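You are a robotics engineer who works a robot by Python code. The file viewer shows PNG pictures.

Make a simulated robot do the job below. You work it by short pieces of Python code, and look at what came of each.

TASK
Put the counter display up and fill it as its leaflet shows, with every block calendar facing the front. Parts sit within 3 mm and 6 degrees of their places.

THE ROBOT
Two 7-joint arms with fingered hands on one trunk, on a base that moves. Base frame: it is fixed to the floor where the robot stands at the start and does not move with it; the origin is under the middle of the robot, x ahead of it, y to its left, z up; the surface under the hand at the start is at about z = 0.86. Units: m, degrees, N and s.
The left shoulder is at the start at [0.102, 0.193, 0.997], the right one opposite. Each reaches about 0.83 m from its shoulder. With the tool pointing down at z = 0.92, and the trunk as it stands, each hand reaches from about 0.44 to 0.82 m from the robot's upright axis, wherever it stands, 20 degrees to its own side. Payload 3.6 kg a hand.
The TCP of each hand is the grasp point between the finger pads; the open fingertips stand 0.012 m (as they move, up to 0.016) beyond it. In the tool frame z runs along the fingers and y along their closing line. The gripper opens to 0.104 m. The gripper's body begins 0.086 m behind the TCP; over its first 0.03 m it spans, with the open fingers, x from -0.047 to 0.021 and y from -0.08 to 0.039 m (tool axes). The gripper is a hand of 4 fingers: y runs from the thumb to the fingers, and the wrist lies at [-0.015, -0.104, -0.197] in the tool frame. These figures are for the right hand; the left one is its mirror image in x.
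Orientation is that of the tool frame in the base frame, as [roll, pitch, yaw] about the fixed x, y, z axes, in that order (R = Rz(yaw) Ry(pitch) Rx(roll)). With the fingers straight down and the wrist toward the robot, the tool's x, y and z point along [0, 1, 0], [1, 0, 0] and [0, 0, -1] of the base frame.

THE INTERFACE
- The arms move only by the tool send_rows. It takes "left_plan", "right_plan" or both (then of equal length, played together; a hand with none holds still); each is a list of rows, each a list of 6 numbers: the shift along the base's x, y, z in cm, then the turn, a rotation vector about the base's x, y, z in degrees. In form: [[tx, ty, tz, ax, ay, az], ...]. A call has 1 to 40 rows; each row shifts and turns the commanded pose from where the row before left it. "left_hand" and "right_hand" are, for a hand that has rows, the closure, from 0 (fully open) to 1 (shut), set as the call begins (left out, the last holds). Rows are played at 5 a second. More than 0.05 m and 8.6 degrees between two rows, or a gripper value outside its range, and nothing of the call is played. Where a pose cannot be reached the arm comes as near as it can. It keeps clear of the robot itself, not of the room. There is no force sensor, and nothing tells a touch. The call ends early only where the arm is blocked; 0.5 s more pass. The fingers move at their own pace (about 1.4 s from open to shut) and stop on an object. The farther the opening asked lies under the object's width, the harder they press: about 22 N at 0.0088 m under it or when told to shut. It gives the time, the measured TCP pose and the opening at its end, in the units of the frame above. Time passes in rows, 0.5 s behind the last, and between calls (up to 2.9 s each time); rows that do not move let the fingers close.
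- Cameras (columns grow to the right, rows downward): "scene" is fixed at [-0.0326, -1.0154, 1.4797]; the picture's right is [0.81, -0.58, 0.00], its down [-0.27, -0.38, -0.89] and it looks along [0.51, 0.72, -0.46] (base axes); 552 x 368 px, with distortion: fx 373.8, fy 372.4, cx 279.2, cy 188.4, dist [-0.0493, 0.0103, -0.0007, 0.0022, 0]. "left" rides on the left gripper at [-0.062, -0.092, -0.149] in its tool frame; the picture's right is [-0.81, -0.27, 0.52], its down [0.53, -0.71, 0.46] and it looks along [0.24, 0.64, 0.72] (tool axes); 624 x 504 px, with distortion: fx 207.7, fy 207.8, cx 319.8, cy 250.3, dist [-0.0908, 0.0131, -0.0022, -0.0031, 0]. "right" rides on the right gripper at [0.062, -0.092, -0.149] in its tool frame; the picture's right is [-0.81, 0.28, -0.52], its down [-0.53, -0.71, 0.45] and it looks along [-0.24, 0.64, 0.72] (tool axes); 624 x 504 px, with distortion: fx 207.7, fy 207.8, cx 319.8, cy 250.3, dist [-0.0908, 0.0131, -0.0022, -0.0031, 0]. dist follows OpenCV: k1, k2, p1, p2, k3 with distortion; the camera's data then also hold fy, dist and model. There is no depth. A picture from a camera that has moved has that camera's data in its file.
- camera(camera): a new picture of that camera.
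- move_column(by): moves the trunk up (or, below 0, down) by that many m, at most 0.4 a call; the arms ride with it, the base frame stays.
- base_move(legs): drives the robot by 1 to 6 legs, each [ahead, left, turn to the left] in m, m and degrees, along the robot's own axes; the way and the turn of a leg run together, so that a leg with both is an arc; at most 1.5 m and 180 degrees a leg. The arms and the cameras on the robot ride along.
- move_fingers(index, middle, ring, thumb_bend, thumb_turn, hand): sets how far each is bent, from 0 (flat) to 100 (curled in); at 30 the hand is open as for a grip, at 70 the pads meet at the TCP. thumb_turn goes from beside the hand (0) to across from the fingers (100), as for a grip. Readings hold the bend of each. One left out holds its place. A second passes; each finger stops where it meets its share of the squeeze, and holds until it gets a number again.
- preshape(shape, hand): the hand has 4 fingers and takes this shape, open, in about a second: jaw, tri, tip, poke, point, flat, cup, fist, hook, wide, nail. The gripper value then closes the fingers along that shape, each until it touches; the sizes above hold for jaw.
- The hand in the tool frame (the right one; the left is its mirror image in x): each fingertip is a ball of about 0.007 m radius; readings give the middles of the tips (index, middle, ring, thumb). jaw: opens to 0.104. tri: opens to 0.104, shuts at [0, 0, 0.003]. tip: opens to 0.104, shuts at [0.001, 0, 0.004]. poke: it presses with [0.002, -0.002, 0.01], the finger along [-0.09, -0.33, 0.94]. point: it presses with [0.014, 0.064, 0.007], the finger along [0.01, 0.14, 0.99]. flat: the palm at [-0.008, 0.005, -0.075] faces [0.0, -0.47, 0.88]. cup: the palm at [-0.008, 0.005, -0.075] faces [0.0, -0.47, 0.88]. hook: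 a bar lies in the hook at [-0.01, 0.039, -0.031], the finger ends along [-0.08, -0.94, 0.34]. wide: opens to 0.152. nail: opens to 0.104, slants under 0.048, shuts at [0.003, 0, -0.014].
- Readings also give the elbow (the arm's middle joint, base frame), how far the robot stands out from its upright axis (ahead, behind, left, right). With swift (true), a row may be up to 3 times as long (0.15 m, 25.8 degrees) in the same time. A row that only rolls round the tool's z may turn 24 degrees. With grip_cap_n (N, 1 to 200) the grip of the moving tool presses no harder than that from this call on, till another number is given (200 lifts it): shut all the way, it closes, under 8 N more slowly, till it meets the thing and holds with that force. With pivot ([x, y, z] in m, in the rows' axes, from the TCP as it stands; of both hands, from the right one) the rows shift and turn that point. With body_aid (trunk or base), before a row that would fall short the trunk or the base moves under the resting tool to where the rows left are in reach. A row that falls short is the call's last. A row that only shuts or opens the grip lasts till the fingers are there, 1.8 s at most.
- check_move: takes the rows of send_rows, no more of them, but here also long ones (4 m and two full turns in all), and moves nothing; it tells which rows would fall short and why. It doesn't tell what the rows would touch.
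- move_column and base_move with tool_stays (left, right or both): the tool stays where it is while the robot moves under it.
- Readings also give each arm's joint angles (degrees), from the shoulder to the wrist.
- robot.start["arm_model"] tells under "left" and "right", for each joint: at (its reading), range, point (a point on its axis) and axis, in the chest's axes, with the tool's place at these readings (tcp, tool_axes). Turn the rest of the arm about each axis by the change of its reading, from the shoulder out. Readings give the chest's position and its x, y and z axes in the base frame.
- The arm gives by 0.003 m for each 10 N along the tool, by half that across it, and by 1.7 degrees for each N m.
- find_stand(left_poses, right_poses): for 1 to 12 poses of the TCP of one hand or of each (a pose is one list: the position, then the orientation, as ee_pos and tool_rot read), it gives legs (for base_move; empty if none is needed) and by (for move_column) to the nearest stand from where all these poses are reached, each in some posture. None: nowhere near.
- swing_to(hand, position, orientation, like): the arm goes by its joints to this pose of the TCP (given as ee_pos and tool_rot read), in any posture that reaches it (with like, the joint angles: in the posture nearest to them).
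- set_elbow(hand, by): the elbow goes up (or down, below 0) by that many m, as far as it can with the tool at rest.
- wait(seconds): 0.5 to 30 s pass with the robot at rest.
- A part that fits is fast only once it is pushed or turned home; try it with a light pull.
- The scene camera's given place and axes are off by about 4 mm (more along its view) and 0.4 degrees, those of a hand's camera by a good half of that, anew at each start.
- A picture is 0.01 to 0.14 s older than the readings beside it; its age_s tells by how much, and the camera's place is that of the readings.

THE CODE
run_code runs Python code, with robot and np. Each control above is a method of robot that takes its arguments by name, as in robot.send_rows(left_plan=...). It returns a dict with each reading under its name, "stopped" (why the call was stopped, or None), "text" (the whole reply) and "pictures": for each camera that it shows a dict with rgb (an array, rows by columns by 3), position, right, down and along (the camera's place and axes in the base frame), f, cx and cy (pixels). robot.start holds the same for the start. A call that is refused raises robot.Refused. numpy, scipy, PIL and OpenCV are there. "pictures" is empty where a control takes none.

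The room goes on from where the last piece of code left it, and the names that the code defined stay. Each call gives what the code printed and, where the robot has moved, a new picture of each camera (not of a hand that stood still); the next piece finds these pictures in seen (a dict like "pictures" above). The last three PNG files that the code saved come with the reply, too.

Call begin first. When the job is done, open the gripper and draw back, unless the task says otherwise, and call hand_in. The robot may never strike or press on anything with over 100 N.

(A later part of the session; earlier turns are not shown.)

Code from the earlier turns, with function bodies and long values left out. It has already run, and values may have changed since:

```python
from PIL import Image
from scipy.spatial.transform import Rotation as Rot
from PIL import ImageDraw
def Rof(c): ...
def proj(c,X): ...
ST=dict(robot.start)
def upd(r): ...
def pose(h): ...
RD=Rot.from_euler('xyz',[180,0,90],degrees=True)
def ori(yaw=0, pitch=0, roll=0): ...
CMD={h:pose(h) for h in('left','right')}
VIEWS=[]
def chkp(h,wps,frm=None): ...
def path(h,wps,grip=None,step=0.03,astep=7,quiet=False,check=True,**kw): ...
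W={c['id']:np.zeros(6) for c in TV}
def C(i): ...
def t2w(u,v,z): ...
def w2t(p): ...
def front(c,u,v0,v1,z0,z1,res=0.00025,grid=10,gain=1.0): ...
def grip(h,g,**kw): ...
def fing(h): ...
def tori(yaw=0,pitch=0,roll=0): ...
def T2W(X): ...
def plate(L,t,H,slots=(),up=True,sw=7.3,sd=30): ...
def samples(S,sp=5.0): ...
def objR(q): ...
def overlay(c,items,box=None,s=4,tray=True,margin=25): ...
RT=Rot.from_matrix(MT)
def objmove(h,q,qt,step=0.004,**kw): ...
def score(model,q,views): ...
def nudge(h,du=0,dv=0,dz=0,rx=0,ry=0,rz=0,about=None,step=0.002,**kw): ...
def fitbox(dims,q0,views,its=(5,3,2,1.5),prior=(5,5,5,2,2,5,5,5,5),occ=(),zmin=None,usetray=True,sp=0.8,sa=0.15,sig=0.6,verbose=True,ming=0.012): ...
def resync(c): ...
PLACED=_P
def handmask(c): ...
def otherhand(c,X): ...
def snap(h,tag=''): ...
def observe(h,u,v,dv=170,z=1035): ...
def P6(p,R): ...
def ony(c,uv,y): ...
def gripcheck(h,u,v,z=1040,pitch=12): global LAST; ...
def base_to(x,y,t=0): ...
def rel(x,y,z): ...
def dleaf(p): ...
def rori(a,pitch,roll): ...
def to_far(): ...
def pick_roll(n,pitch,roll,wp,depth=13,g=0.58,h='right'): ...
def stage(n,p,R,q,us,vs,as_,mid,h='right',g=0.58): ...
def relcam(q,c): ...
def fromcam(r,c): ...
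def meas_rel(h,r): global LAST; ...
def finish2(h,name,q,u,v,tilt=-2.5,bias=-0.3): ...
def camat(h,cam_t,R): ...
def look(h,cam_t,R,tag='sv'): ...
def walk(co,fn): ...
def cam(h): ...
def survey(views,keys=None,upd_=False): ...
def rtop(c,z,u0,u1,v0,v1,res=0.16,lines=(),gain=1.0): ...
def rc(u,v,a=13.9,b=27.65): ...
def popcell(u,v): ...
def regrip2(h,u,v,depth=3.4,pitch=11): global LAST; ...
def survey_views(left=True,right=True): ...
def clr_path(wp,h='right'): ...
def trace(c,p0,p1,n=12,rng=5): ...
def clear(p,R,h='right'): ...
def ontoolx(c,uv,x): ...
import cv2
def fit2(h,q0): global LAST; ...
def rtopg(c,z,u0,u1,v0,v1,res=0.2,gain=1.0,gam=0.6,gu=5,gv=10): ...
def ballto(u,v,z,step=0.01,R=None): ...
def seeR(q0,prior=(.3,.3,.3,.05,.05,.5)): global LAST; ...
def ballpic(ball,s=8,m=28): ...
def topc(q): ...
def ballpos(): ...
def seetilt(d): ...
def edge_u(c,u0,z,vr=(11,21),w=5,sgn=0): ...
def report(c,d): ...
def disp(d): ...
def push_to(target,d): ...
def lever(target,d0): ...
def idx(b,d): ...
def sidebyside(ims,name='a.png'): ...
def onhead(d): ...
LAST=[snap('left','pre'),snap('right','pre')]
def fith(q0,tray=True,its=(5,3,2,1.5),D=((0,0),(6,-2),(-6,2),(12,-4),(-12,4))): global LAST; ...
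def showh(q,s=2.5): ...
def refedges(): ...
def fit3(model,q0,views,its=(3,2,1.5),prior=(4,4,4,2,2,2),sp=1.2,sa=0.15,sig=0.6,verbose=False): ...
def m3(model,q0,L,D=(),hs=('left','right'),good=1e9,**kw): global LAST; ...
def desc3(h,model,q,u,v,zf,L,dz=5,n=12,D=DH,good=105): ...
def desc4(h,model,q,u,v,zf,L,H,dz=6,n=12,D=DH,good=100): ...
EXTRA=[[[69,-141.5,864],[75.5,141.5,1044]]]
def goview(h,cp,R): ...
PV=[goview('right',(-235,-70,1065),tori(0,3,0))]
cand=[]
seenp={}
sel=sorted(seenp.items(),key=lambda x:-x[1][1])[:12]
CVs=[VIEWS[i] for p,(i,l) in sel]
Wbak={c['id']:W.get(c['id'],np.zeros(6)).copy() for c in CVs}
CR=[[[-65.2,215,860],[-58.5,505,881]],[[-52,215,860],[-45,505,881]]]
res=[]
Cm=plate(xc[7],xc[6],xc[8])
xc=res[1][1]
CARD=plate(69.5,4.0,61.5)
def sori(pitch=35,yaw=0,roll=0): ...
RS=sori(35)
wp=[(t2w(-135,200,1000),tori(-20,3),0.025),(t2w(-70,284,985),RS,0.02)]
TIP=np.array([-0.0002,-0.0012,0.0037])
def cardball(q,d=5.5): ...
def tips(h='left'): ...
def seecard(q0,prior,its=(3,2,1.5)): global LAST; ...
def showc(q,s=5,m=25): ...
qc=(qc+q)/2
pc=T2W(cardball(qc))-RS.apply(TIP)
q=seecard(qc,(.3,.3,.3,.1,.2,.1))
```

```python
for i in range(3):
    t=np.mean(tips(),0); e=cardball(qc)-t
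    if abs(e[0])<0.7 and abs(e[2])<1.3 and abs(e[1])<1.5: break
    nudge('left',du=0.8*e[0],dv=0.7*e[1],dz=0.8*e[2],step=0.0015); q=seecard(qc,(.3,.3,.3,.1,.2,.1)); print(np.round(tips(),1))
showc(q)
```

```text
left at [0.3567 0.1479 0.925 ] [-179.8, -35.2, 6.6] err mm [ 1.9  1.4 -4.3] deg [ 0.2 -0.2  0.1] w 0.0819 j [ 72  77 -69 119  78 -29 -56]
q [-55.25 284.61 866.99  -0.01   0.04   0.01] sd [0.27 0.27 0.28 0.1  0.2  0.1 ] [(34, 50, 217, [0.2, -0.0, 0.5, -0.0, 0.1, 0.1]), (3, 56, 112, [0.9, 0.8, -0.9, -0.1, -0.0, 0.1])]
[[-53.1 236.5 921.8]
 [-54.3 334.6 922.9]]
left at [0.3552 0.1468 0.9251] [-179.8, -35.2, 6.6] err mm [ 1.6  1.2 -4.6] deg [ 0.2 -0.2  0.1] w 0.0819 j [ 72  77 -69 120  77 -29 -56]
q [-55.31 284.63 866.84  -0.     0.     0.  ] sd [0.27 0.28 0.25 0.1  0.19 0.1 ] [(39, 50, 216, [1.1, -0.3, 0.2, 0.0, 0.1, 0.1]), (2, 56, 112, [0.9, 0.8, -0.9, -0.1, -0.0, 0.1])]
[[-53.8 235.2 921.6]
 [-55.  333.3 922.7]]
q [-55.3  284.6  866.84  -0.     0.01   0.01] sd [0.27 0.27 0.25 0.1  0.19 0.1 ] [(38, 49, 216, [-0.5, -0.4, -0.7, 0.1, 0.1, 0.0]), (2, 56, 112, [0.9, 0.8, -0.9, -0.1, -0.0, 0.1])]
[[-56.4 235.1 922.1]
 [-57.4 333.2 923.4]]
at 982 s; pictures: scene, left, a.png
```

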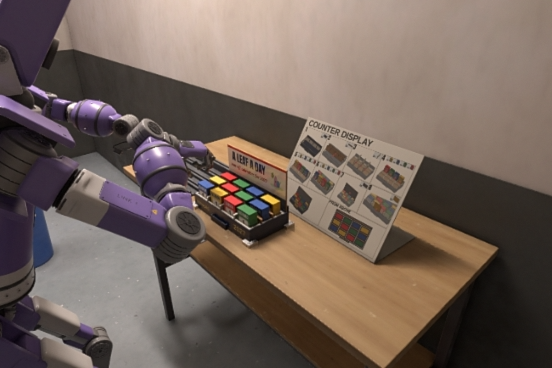

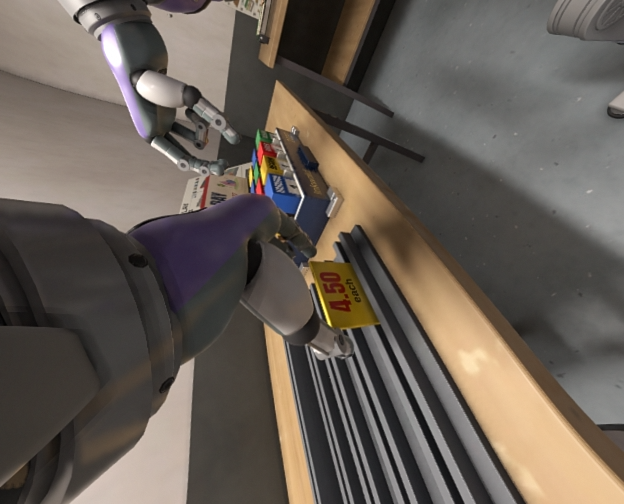

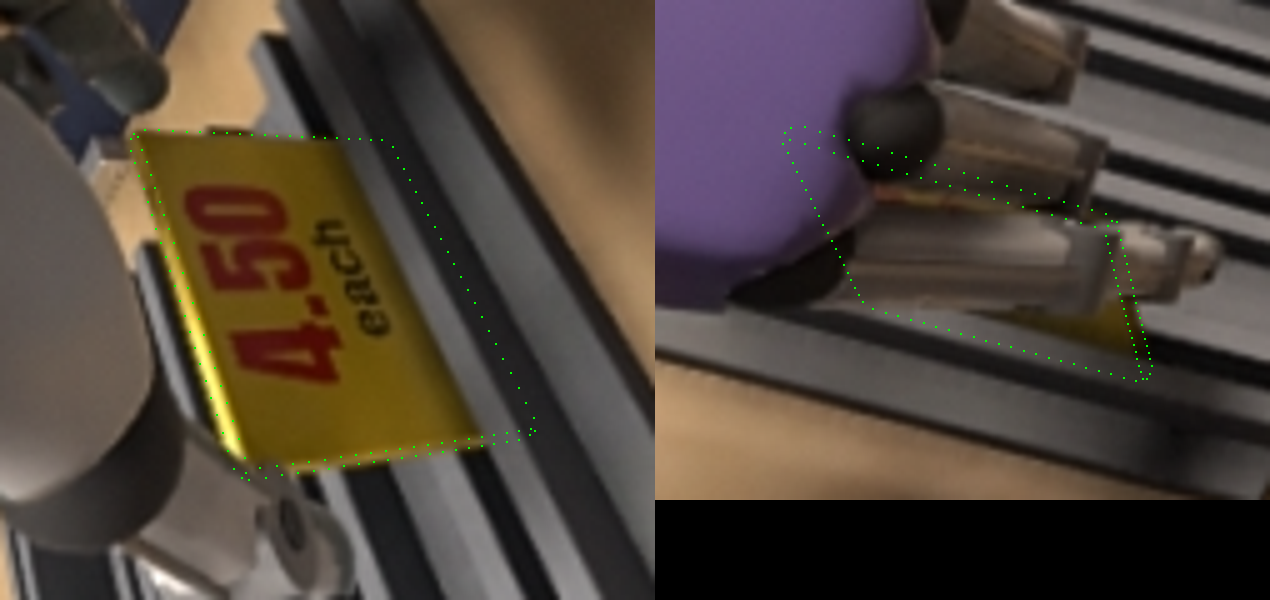

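```python
nudge('left',du=1.1,step=0.001); q=seecard(qc,(.3,.3,.3,.1,.2,.1)); print(np.round(tips(),1))
grip('left',1.0,grip_cap_n=5); upd(robot.wait(seconds=0.5)); fing('left')
q=seecard(qc,(1,1,1,1,3,2)); print(np.round(tips(),1))
if ST['left_gripper_width']>0.06:
    nudge('left',dz=6,step=0.002); fing('left'); q=seecard(qc+[0,0,6,0,0,0],(1.5,1.5,2,1,3,2)); print(np.round(tips(),1))
showc(q)
```

```text
q [-55.29 284.6  866.78   0.     0.     0.  ] sd [0.27 0.28 0.25 0.1  0.19 0.1 ] [(40, 49, 212, [-0.3, -0.5, 0.0, 0.1, 0.1, 0.0]), (1, 56, 112, [0.9, 0.8, -0.8, -0.1, -0.0, 0.1])]
[[-56.1 235.  922.9]
 [-57.2 333.1 924.2]]
left tip w 0.0645 [46.0, 99.0, 100.0, 44.0, 100.0] [[0.0004, 0.0379, 0.004], [0.0089, -0.0027, -0.0551], [0.0246, -0.0055, -0.0623], [-0.0003, -0.0422, 0.0033]]
q [-55.28 285.11 866.83  -0.28  -0.1   -1.55] sd [0.79 0.61 0.82 0.75 1.44 0.92] [(23, 49, 213, [0.1, -0.7, -0.5, 0.1, 0.1, 0.0]), (1, 56, 112, [0.8, 0.8, -0.7, -0.1, -0.0, 0.1])]
[[-55.6 244.5 923. ]
 [-56.8 324.5 923.6]]
left tip w 0.0643 [45.0, 99.0, 100.0, 44.0, 100.0] [[0.0004, 0.0389, 0.0041], [0.009, -0.0028, -0.0564], [0.0248, -0.0049, -0.0635], [-0.0006, -0.0417, 0.0023]]
q [-56.24 284.67 872.5   -0.2    0.12   0.16] sd [0.9  0.59 1.09 0.75 1.7  1.05] [(25, 51, 222, [0.9, 0.6, -0.3, 0.1, 0.1, 0.1]), (4, 56, 112, [0.9, 0.8, -0.8, -0.1, -0.0, 0.1])]
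[[-54.5 245.  928.9]
 [-56.6 325.5 930.2]]
at 986 s; pictures: scene, left, a.png
```

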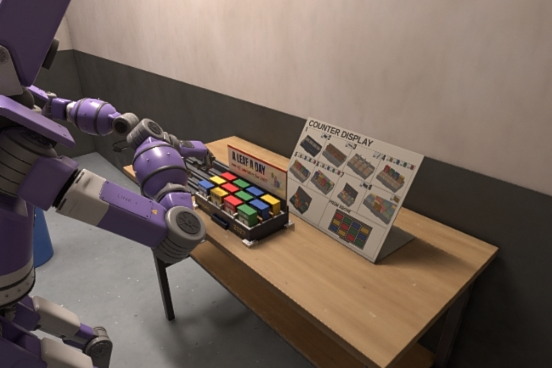

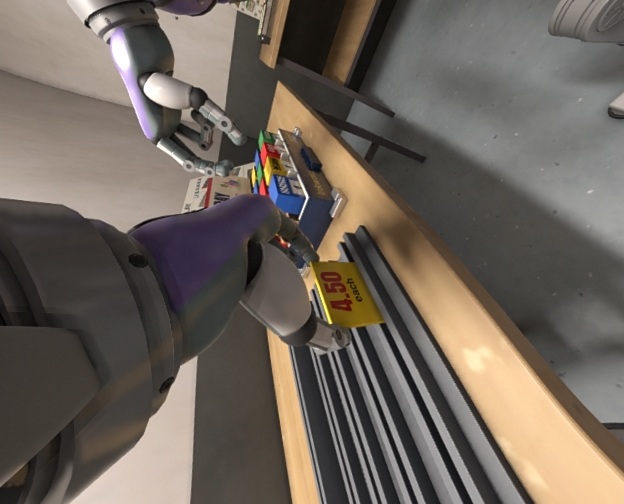

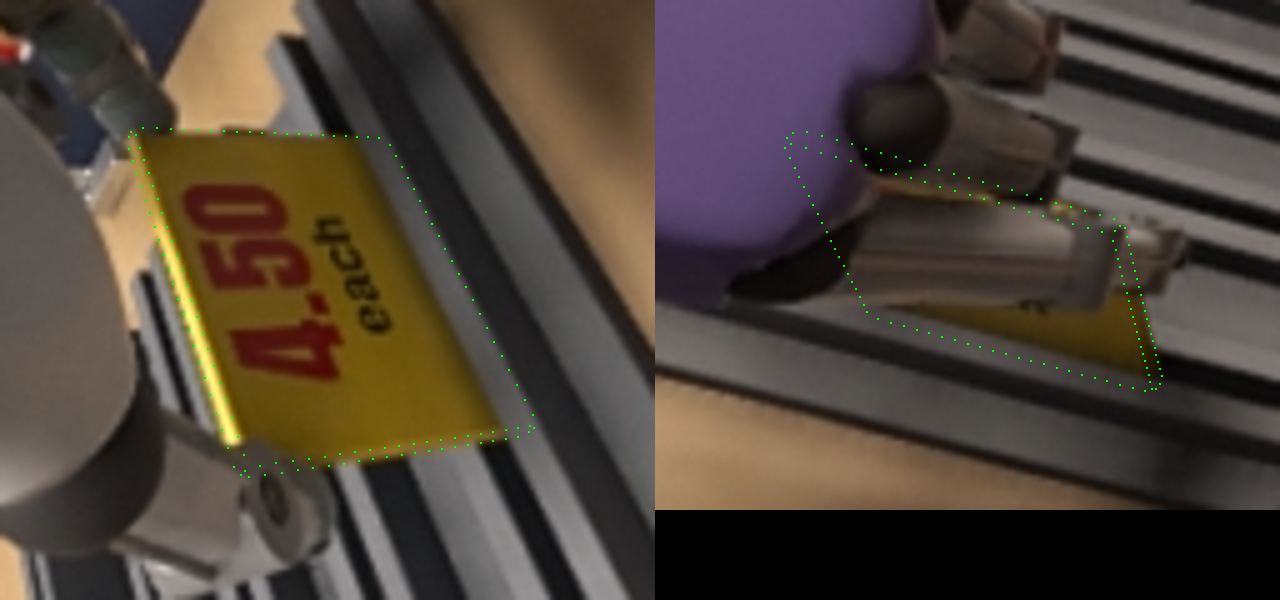

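```python
nudge('left',dz=28,step=0.005); upd(robot.wait(seconds=1)); fing('left')
nudge('left',du=-32,step=0.008); fing('left')
assert ST['left_gripper_width']>0.06
base_to(-0.115,-0.30); fing('left')
PV.append(goview('right',(-235,-115,1065),tori(8,3,0)))
t=np.mean([w2t(pose('left')[0]+pose('left')[1].apply(ST['left_fingertips'][i])) for i in(0,3)],0); print(t)
DCd=[(3,0,0,0,-3,0),(-3,0,0,0,3,0),(0,0,2,0,0,0),(0,0,-2,0,0,0),(0,0,0,0,0,2),(0,0,0,0,0,-2)]
q=m3(CARD,np.array([t[0],t[1],t[2]-56.5,0,0,0.]),69.5,DCd,its=(4,3,2,1.5),prior=(3,3,3,2,4,3)); showc(q)
```

```text
left at [0.3542 0.1476 0.9602] [-179.8, -35.2, 6.6] err mm [ 0.3  1.7 -4.1] deg [ 0.2 -0.2  0.1] w 0.0643 j [ 74  79 -66 122  81 -33 -55]
left tip w 0.0647 [45.0, 100.0, 100.0, 44.0, 100.0] [[0.0004, 0.0389, 0.0041], [0.0087, -0.0021, -0.0572], [0.0248, -0.0049, -0.0635], [-0.0005, -0.0418, 0.0026]]
left at [0.3238 0.1434 0.9595] [-179.7, -35.2, 6.3] err mm [ 1.7  1.2 -4.8] deg [ 0.3 -0.2 -0.1] w 0.0647 j [ 72  83 -66 129  76 -30 -50]
left tip w 0.0647 [45.0, 100.0, 100.0, 44.0, 100.0] [[0.0004, 0.0389, 0.0041], [0.0087, -0.0021, -0.0572], [0.0248, -0.0049, -0.0635], [-0.0005, -0.0418, 0.0026]]
base [-0.1139, -0.306, -0.2] L [-115.   62.  960.] R [-103. -135. 1011.]
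left tip w 0.0643 [45.0, 100.0, 100.0, 44.0, 100.0] [[0.0004, 0.0389, 0.0041], [0.0087, -0.0021, -0.0572], [0.0248, -0.0049, -0.0635], [-0.0005, -0.0418, 0.0026]]
[-112.1939   64.5834  957.1367]
q [-112.11   64.03  903.23    0.31    0.56   -0.04] score 57 ends [-112.1   29.3  903. ] [-112.1   98.8  903.4]
at 994 s; pictures: scene, right, left, a.png
```

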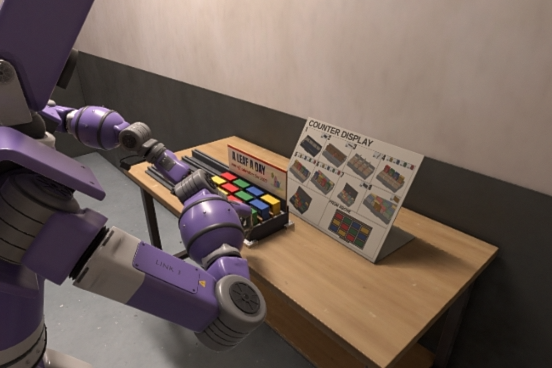

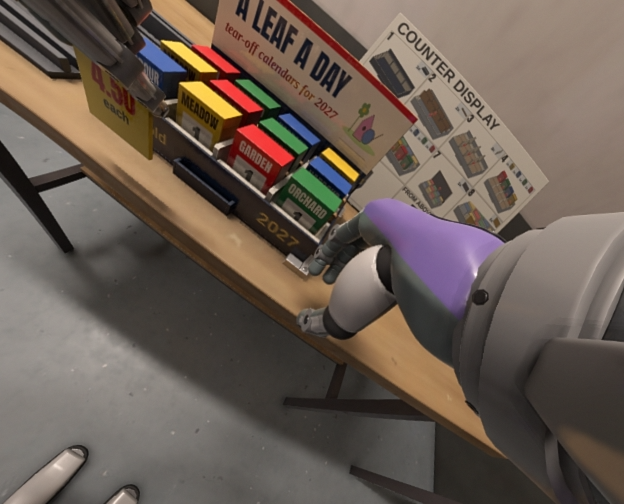

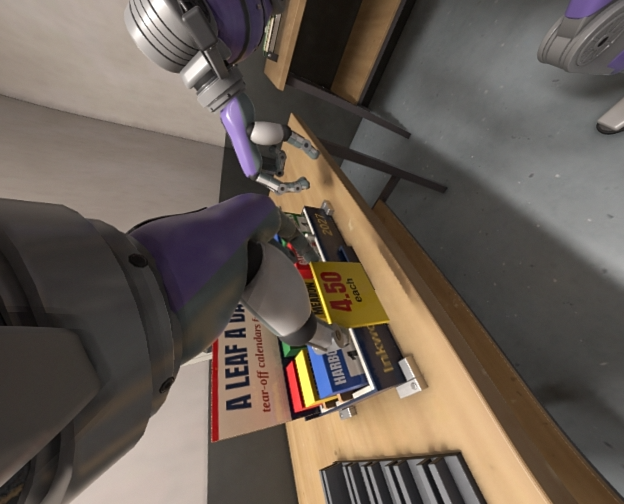

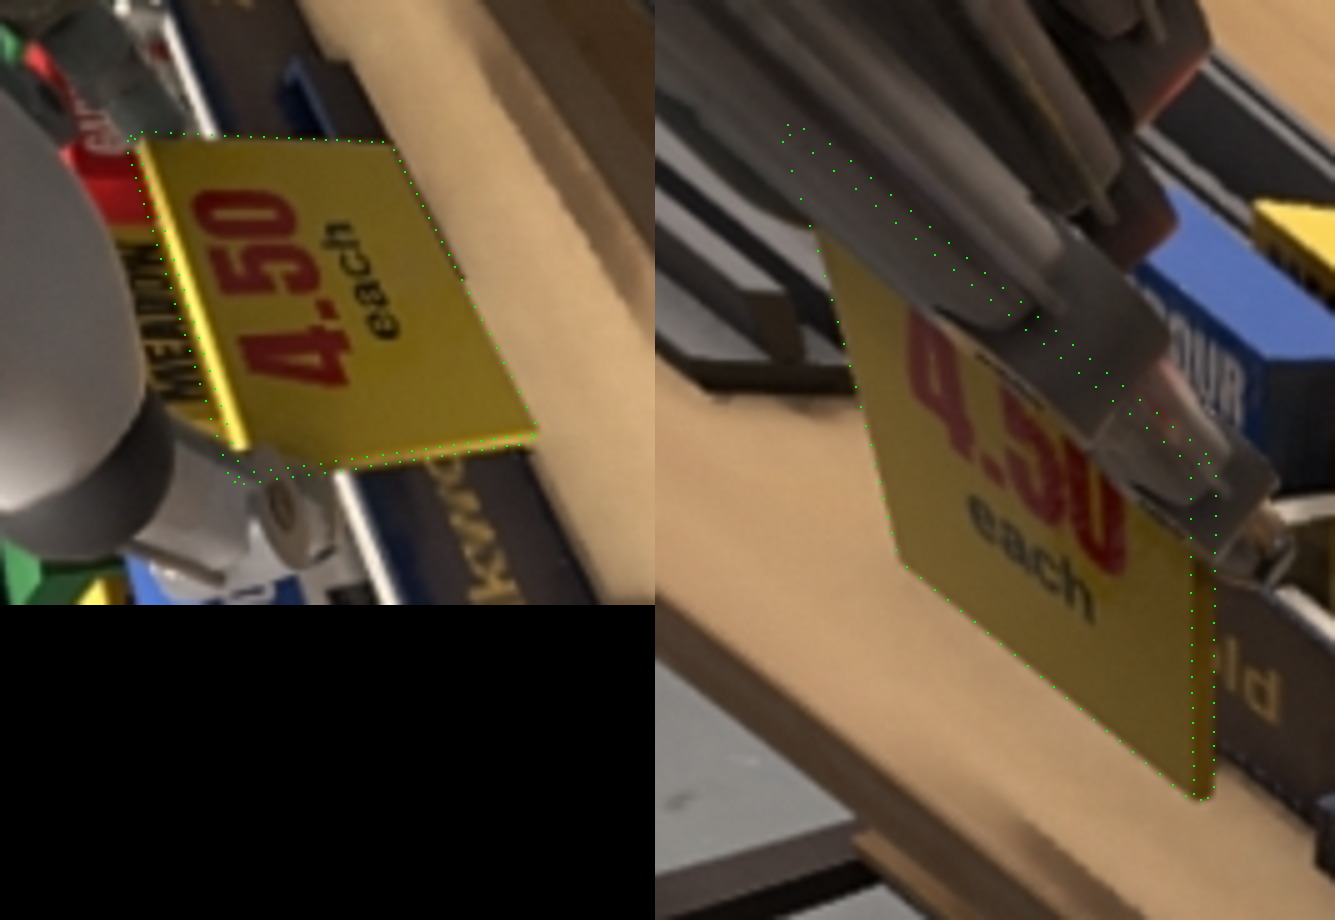

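```python
x=fitbox([4,69.8,60],q,LAST,its=(2,1.5,1.5),prior=(2,2,2,1,2,2,0.3,1.5,2))
CARD=plate(69.8,4.0,60.0)
POCK=[((-76.4,-39.5,880),(-76.4,39.5,880)),((-73.3,-36,880),(-73.3,36,880))]+[((-76.4,s*39.5,880),(-67.8,s*39.5,880)) for s in(1,-1)]+[((-73.3,s*36,880),(-67.8,s*36,880)) for s in(1,-1)]+[((-76.4,s*39.5,880),(-76.4,s*39.5,862)) for s in(1,-1)]
def showp(q,s=7):
    ims=[]
    for c in LAST:
        k_=C(c); Pk=proj(k_,T2W(samples(POCK,1.5)[:,:3])); Pc=proj(k_,T2W(np.array([[0,y,z] for y in(-35,35) for z in(0,22)])@objR(q).T+q[:3])); A_=np.r_[Pk,Pc]
        box=(int(A_[:,0].min()-8),int(A_[:,1].min()-8),int(A_[:,0].max()+8),int(A_[:,1].max()+8))
        c2=dict(c); c2['rgb']=(255*(c['rgb']/255.)**0.65).astype(np.uint8)
        im=overlay(c2,[(CARD,q)],box=box,s=s,tray=False); d=ImageDraw.Draw(im)
        for u,v in Pk: a,b=(u+0.5-box[0])*s,(v+0.5-box[1])*s; d.rectangle([a-1,b-1,a,b],fill=(255,0,255))
        ims.append(im)
    sidebyside(ims)
q=x[:6].copy()
qt=np.array([-85,0,895,0,0,0.]); objmove('left',q,qt,step=0.01); q=m3(CARD,qt,69.8,DCd,prior=(3,3,3,2,3,3))
qt=np.array([-74,0,889,0,0,0.]); objmove('left',q,qt,step=0.004); q=m3(CARD,qt,69.8,DCd,prior=(3,3,3,2,3,3)); showp(q); fing('left')
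```

```text
x [-112.01   63.54  903.27    0.03    0.48   -0.24    4.06   69.41   59.5 ] sd [0.58 0.45 0.58 0.46 0.84 0.29 0.23 0.37 0.73] [(630, 45), (631, 31)] cost/n 0.06
q [-85.1    0.47 894.44   1.11   0.24  -0.43] score 50 ends [-85.4 -34.4 893.8] [-84.8  35.4 895.1]
q [-74.46  -0.08 889.89  -1.16  -0.15   0.24] score 60 ends [-74.3 -35.  890.6] [-74.6  34.8 889.2]
left tip w 0.0643 [45.0, 100.0, 100.0, 44.0, 100.0] [[0.0004, 0.0389, 0.0041], [0.0087, -0.0021, -0.0572], [0.0248, -0.0049, -0.0635], [-0.0005, -0.0418, 0.0026]]
at 997 s; pictures: scene, left, a.png
```

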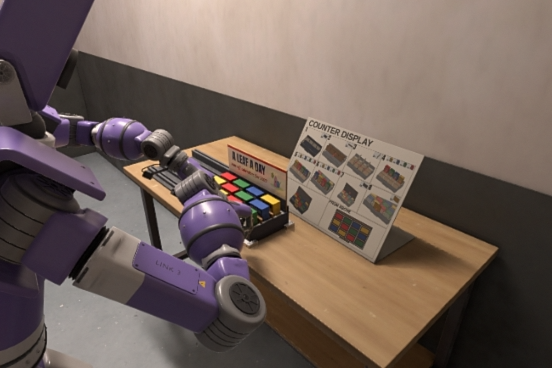

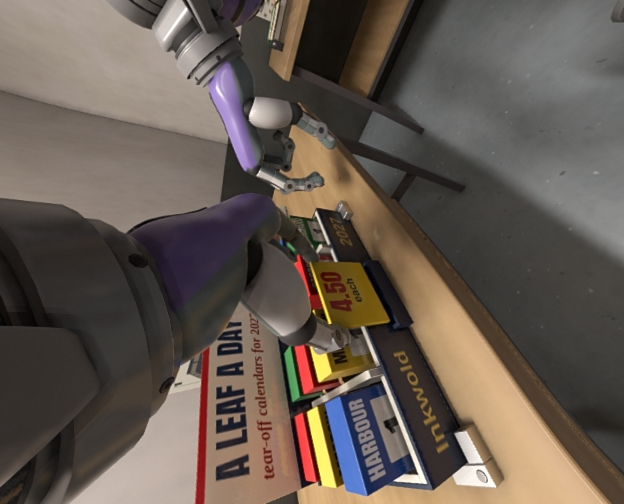

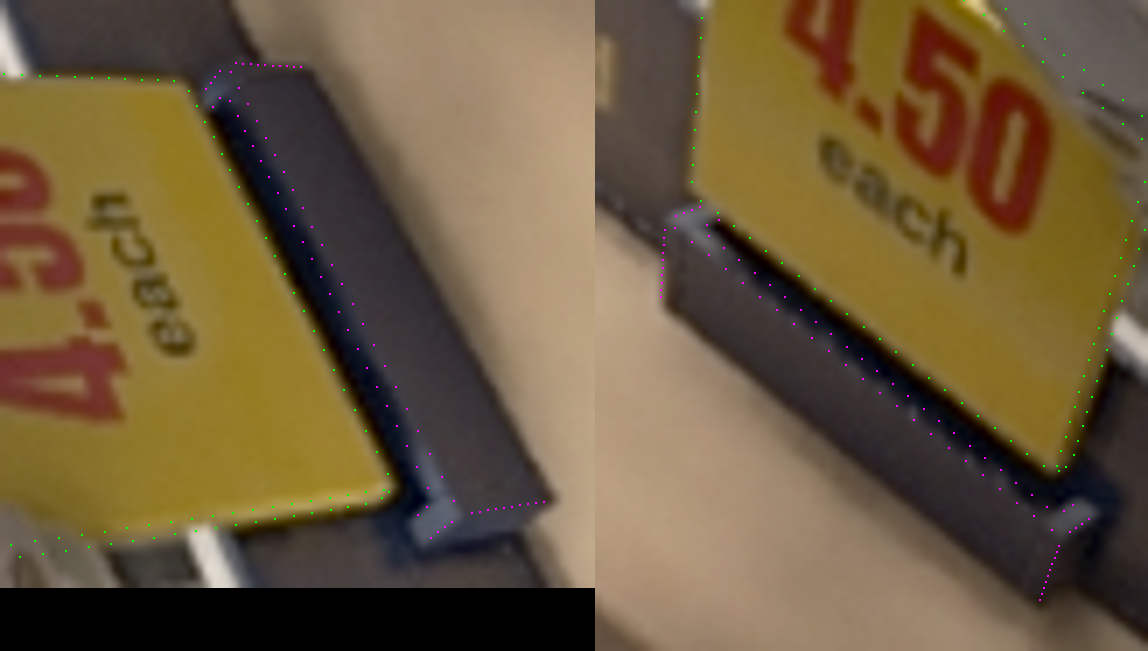

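```python
def mc(qt):
    global LAST
    q=m3(CARD,qt,69.8,DCd,prior=(2,2,2.5,1.5,2,2)); return q
qq=q.copy(); qq[3]*=0.6
qt=np.array([-70.1,0,884,0,-1.0,0.]); objmove('left',qq,qt,step=0.002); q=mc(qt)
for i in range(2):
    if abs(q[1])<0.6 and q[0]>-70.9 and abs(q[5])<0.9: break
    qq=qt+(q-qt)*0.75; objmove('left',qq,qt,step=0.002); q=mc(qt)
showp(q)
```

```text
q [-69.87   0.29 883.07  -0.24  -0.56   0.64] score 60 ends [-69.5 -34.6 883.2] [-70.3  35.2 882.9]
at 998 s; pictures: scene, left, a.png
```

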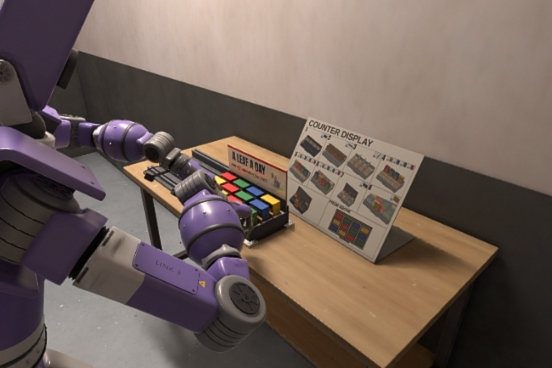

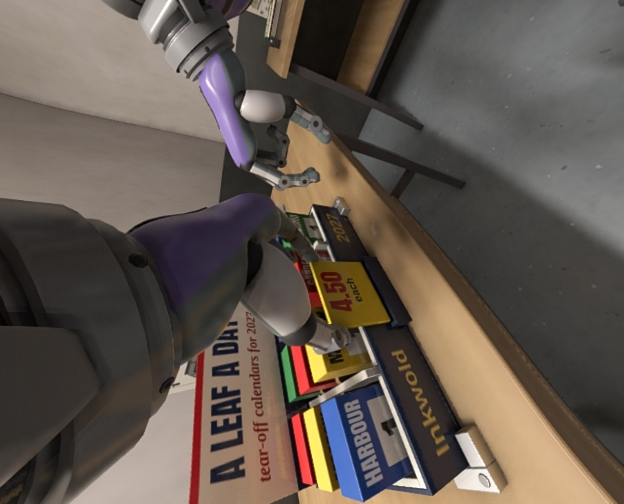

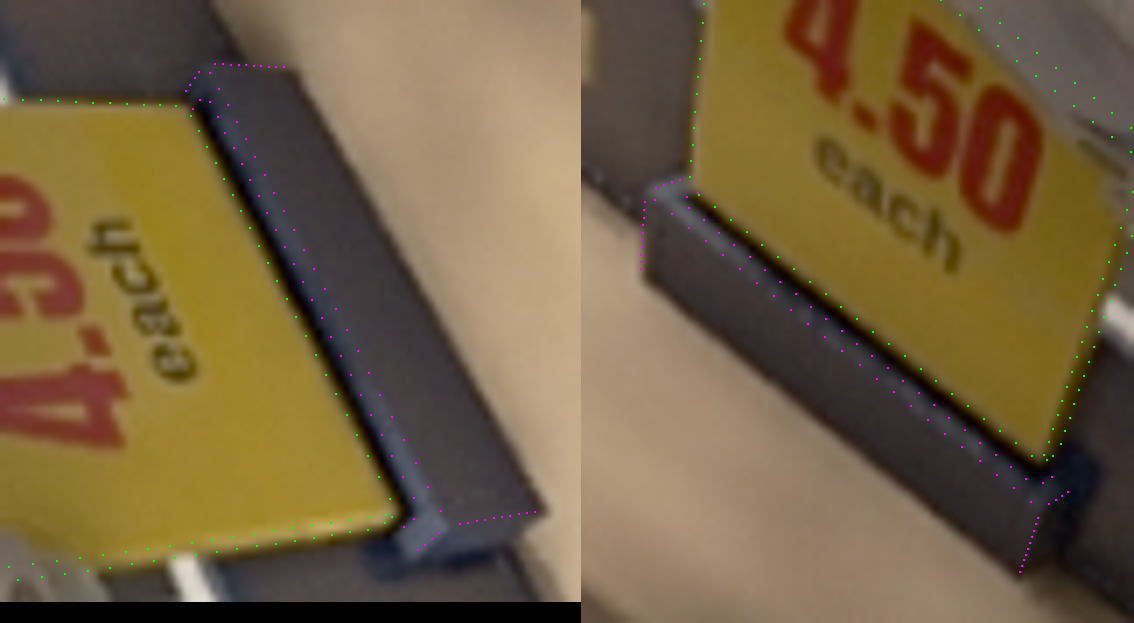

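```python
POCKB=[[[-76.4,-39.5,860],[-73.3,39.5,880]],[[-76.4,36,860],[-67.8,39.5,880]],[[-76.4,-39.5,860],[-67.8,-36,880]]]; EXTRA=EXTRA[:1]+POCKB
nudge('left',du=-0.2,dv=-0.25,dz=-3.2,step=0.001); q=mc(np.array([-70.1,0,879.8,0,-0.5,0.])); fing('left')
if abs(q[3])<1.5 and q[2]<881.3 and abs(q[4])<3:
    nudge('left',dz=-3.0,step=0.001); q=mc(np.array([-70.1,0,876.8,0,-0.5,0.])); fing('left')
showp(q)
```

```text
q [-69.75   0.09 880.74  -0.24  -1.45   0.72] score 57 ends [-69.3 -34.8 880.9] [-70.2  35.  880.6]
left tip w 0.0643 [45.0, 100.0, 100.0, 44.0, 100.0] [[0.0004, 0.0389, 0.0041], [0.0087, -0.0021, -0.0572], [0.0248, -0.0049, -0.0635], [-0.0005, -0.0418, 0.0026]]
q [-70.09   0.91 879.37  -0.47  -0.48  -0.7 ] score 51 ends [-70.5 -34.  879.7] [-69.7  35.8 879.1]
left tip w 0.0643 [45.0, 100.0, 100.0, 44.0, 100.0] [[0.0004, 0.0389, 0.0041], [0.0087, -0.0021, -0.0572], [0.0248, -0.0049, -0.0635], [-0.0005, -0.0418, 0.0026]]
at 1000 s; pictures: scene, left, a.png
```

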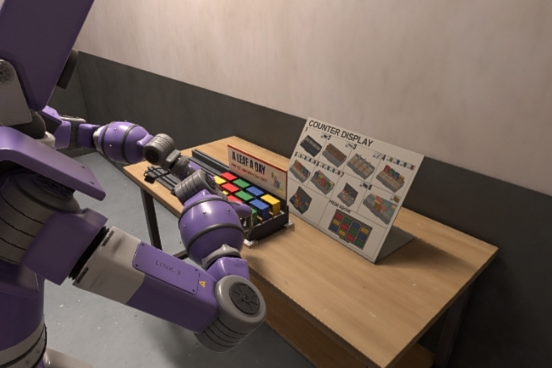

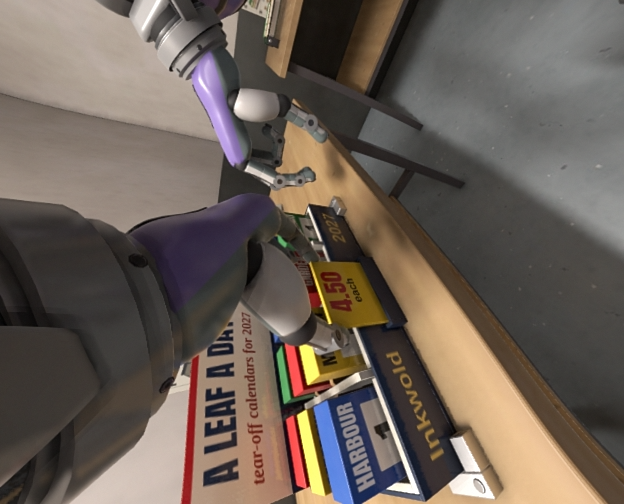

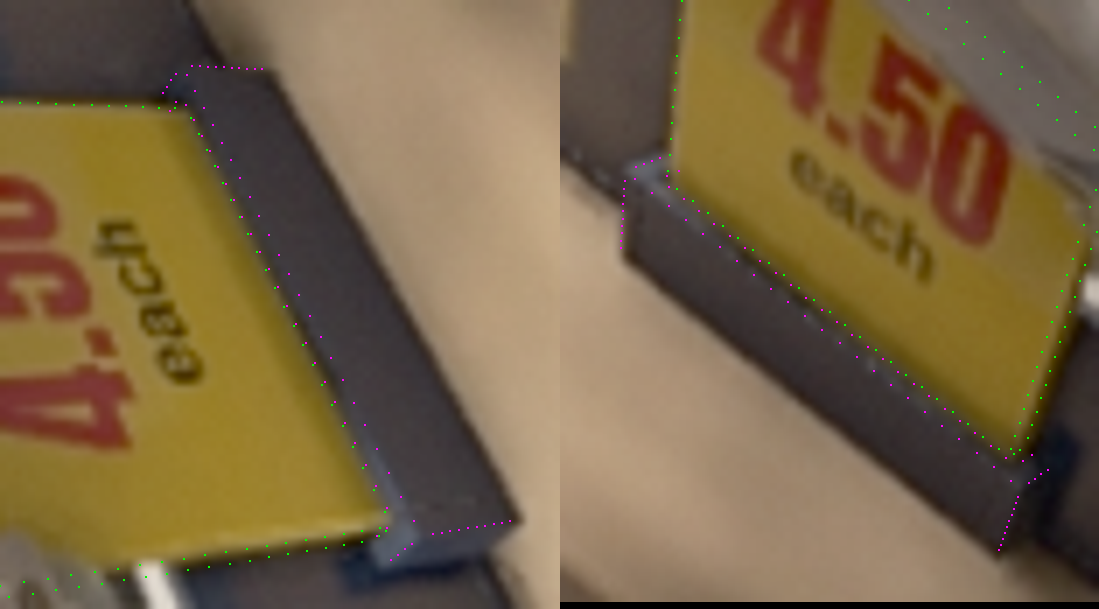

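```python
cl=[c for c in VIEWS if c['tag']=='hd' and c['hand']=='left'][-3:]; cr=[c for c in VIEWS if c['tag']=='hd' and c['hand']=='right'][-3:]
rC=relcam(np.array([-69.87,0.29,883.07,-0.24,-0.56,0.3]),cl[0])
for c in cl: print(np.round(fromcam(rC,c),1),np.round(w2t(c['tcp']),1))
KR=C(cr[0])
def printshift(c,ref=cr[0]):
    ims=[front(dict(KR,rgb=x['rgb']),-72,-30,30,868,928,res=0.0002,grid=1000).astype(np.float32) for x in(ref,c)]
    a,b=[(i[...,0]+i[...,1]) for i in ims]; T=a[60:160,30:270]
    r=cv2.matchTemplate(b,T,cv2.TM_CCOEFF_NORMED); y,x=np.unravel_index(r.argmax(),r.shape); return round(-(x-30)*0.2,1),round(-(y-60)*0.2,1),round(float(r.max()),2)
print([printshift(c) for c in cr])
Image.fromarray(np.hstack([front(dict(KR,rgb=x['rgb']),-72,-45,45,860,935,res=0.0002,grid=10) for x in cr])).save('a.png')
```

```text
[-69.9   0.3 883.1  -0.2  -0.6   0.3] [-72.5  -1.4 941.1]
[-70.3   0.1 880.4  -0.2  -0.6   0.3] [-74.3  -1.7 936.8]
[-70.3  -0.1 877.2  -0.2  -0.6   0.4] [-73.4  -0.2 935. ]
[(np.float64(0.0), np.float64(0.0), 1.0), (np.float64(-0.2), np.float64(-3.0), 0.98), (np.float64(-0.2), np.float64(-6.2), 0.95)]
at 1000 s; pictures: a.png
```

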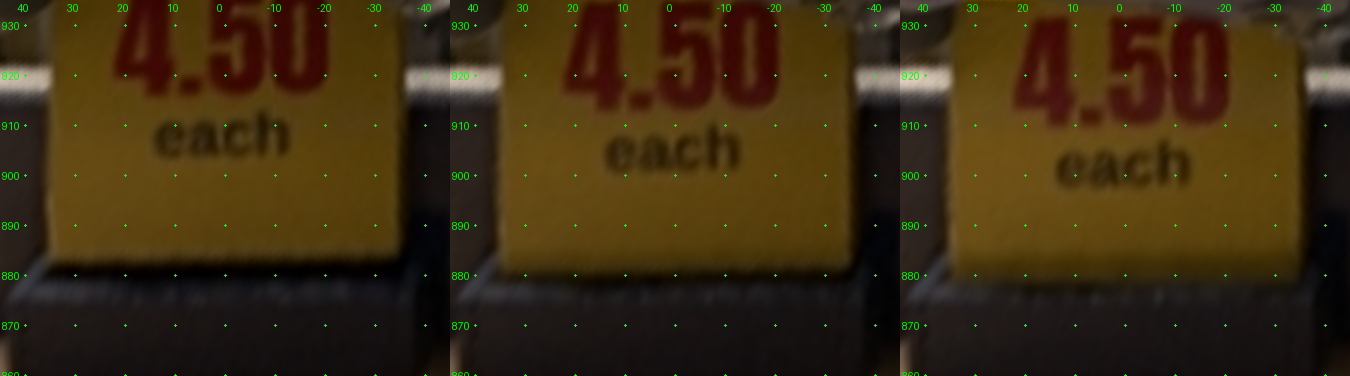

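```python
zprev=-6.2
for dz in(4,4,3,2,1.5):
    nudge('left',dz=-dz,step=0.0015); c=snap('right','cd'); s=printshift(c); print(dz,s,'z',round(883.07+s[1],1),ST['left_gripper_width'])
    if zprev-s[1]<dz*0.45 or s[2]<0.75: break
    zprev=s[1]
fing('left')
Image.fromarray(front(dict(KR,rgb=c['rgb']),-72,-55,55,855,945,res=0.00015,grid=10)).save('a.png')
```

```text
4 (np.float64(-0.4), np.float64(-9.4), 0.92) z 873.7 0.0643
4 (np.float64(-0.4), np.float64(-13.4), 0.73) z 869.7 0.0643
left tip w 0.0643 [45.0, 100.0, 100.0, 44.0, 100.0] [[0.0004, 0.0389, 0.0041], [0.0087, -0.0021, -0.0572], [0.0248, -0.0049, -0.0635], [-0.0005, -0.0418, 0.0026]]
at 1002 s; pictures: scene, left, a.png
```

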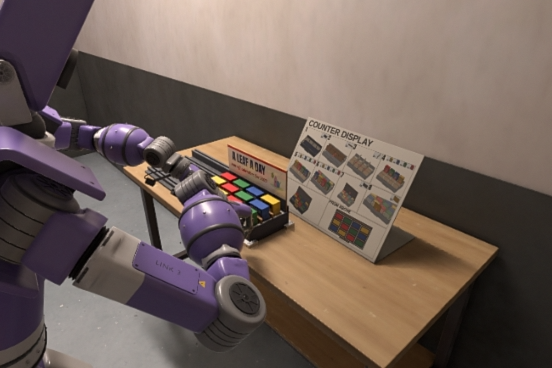

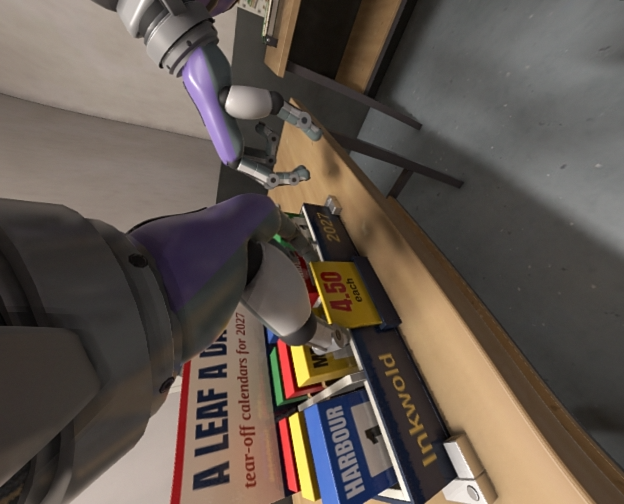

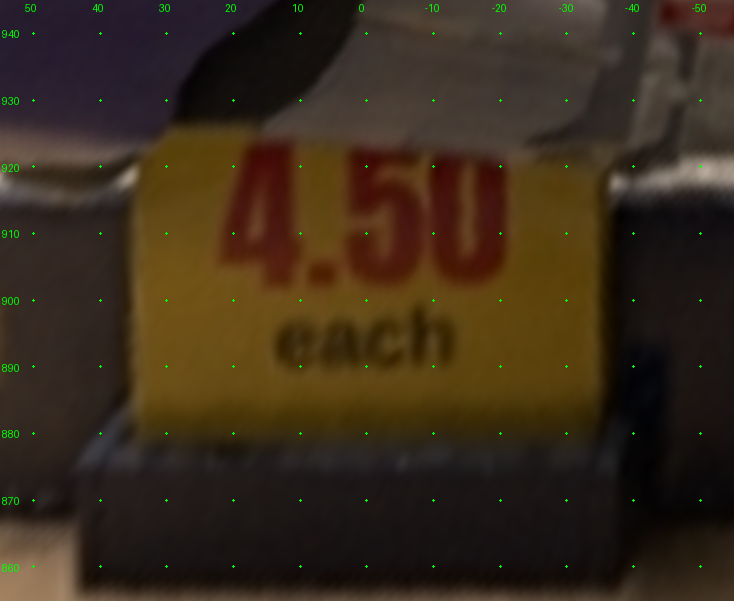

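```python
def printshift(c,ref=cr[0]):
    ims=[front(dict(KR,rgb=x['rgb']),-72,-30,30,868,928,res=0.0002,grid=1000).astype(np.float32) for x in(ref,c)]
    a,b=[(i[...,0]+i[...,1]) for i in ims]; T=a[40:130,30:270]
    r=cv2.matchTemplate(b,T,cv2.TM_CCOEFF_NORMED); y,x=np.unravel_index(r.argmax(),r.shape); return round(-(x-30)*0.2,1),round(-(y-40)*0.2,1),round(float(r.max()),2)
zprev=printshift(c)[1]
for dz in(3,1.5,1.2):
    nudge('left',dz=-dz,step=0.001); c=snap('right','cd'); s=printshift(c); print(dz,s,'z',round(883.07+s[1],1),ST['left_gripper_width'])
    if zprev-s[1]<dz*0.4 or s[2]<0.75: break
    zprev=s[1]
fing('left')
```

```text
3 (np.float64(-0.4), np.float64(-16.8), 0.91) z 866.3 0.0643
1.5 (np.float64(-0.4), np.float64(-17.4), 0.89) z 865.7 0.0643
left tip w 0.0643 [45.0, 100.0, 100.0, 44.0, 100.0] [[0.0004, 0.0389, 0.0041], [0.0087, -0.0021, -0.0572], [0.0248, -0.0049, -0.0635], [-0.0005, -0.0418, 0.0026]]
at 1004 s; pictures: scene, left
```

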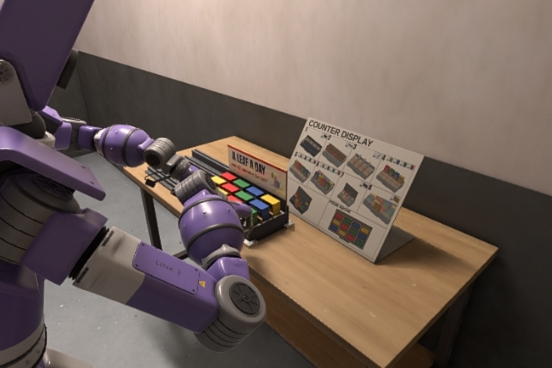

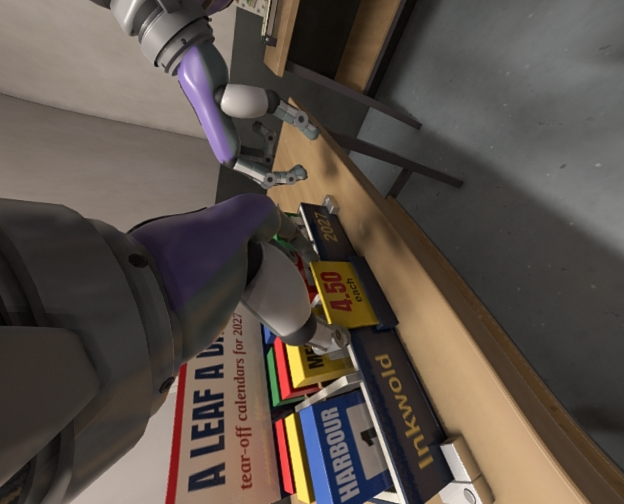

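```python
grip('left',0.24); fing('left'); c=snap('right','cd'); print(printshift(c))
nudge('left',du=-12,dz=18,step=0.004); nudge('left',du=-35,dz=45,step=0.015); c=snap('right','cd'); print(printshift(c))
Image.fromarray(front(dict(KR,rgb=c['rgb']),-72,-55,55,855,945,res=0.00015,grid=10)).save('a.png')
```

```text
left tip w 0.0769 [39.0, 93.0, 95.0, 40.0, 99.0] [[-0.0008, 0.0471, 0.0036], [0.0092, -0.0038, -0.0485], [0.025, -0.0069, -0.056], [-0.0002, -0.0481, 0.0028]]
(np.float64(-0.6), np.float64(-18.4), 0.84)
(np.float64(-0.4), np.float64(-18.2), 0.81)
at 1008 s; pictures: scene, left, a.png
```

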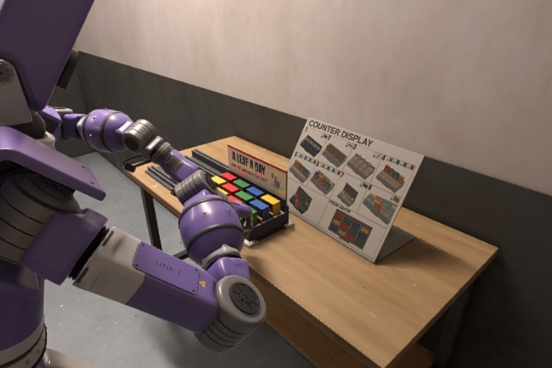

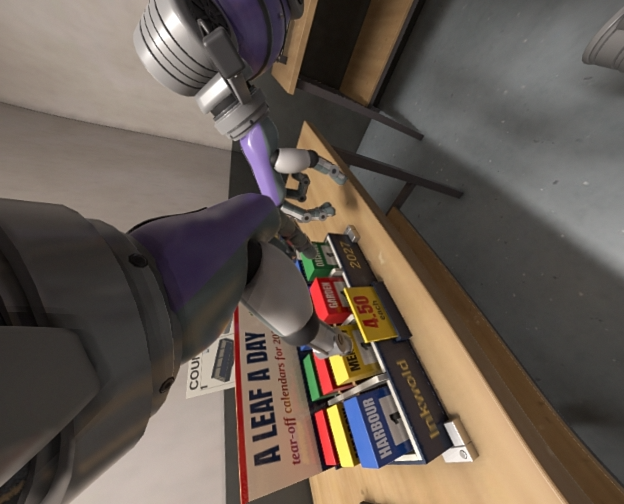

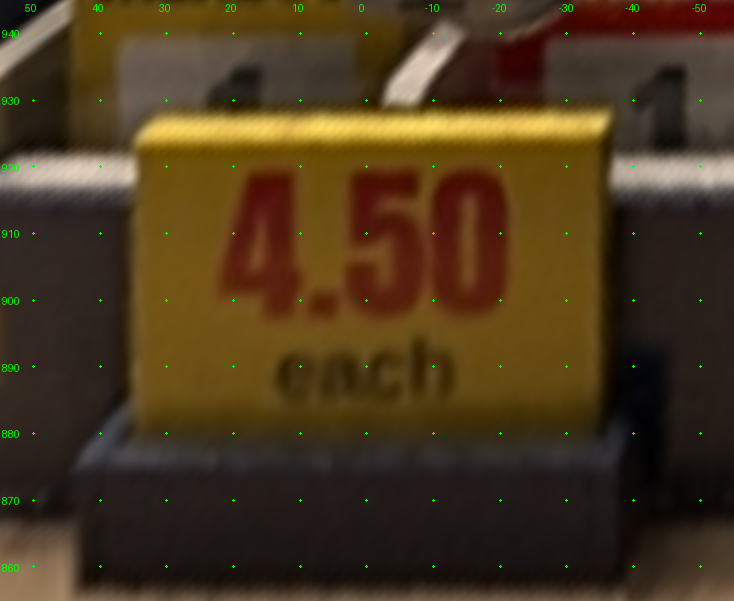

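```python
LC=[snap('left','fin'),snap('right','fin')]
path('right',[(CMD['right'][0]+[0,0,0.11],None,0.02),(t2w(-90,-330,1040),ori(0,10))],quiet=True)
path('left',[(t2w(-115,40,1030),RS,0.02),(t2w(-90,100,1035),tori(0,0),0.02)],quiet=True)
upd(robot.preshape(shape='tri',hand='left')); grip('left',0.69,grip_cap_n=20)
base_to(-0.11,-0.10)
FV=[]
for cp,R in(((-75,65,1160),tori(0,-20,0)),((-75,-25,1160),tori(0,-20,0)),((-170,30,1140),tori(0,0,0))):
    c=look('left',cp,R)
    if c is not None: FV.append(c)
path('left',[(t2w(-75,130,1040),None,0.02),(t2w(-70,300,1050),ori(0,10))],quiet=True)
path('right',[(t2w(-60,-200,1030),tori(0,0))],quiet=True)
for cp,R in(((-75,-90,1160),tori(0,-20,0)),((-75,0,1160),tori(0,-20,0)),((-170,-40,1140),tori(0,0,0))):
    c=look('right',cp,R)
    if c is not None: FV.append(c)
Image.fromarray(np.hstack([c['rgb'] for c in(FV[0],FV[3],FV[4])])).save('a.png')
```

```text
base [-0.1119, -0.0964, -0.1] L [ -62.  308. 1034.] R [ -62. -124. 1039.]
view 650 tcp [-40. 127. 989.]
view 651 tcp [-40.  37. 989.]
view 652 tcp [-78.  92. 991.]
view 653 tcp [ -40. -152.  989.]
view 654 tcp [-40. -62. 989.]
view 655 tcp [ -78. -102.  991.]
at 1032 s; pictures: scene, right, left, a.png
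```

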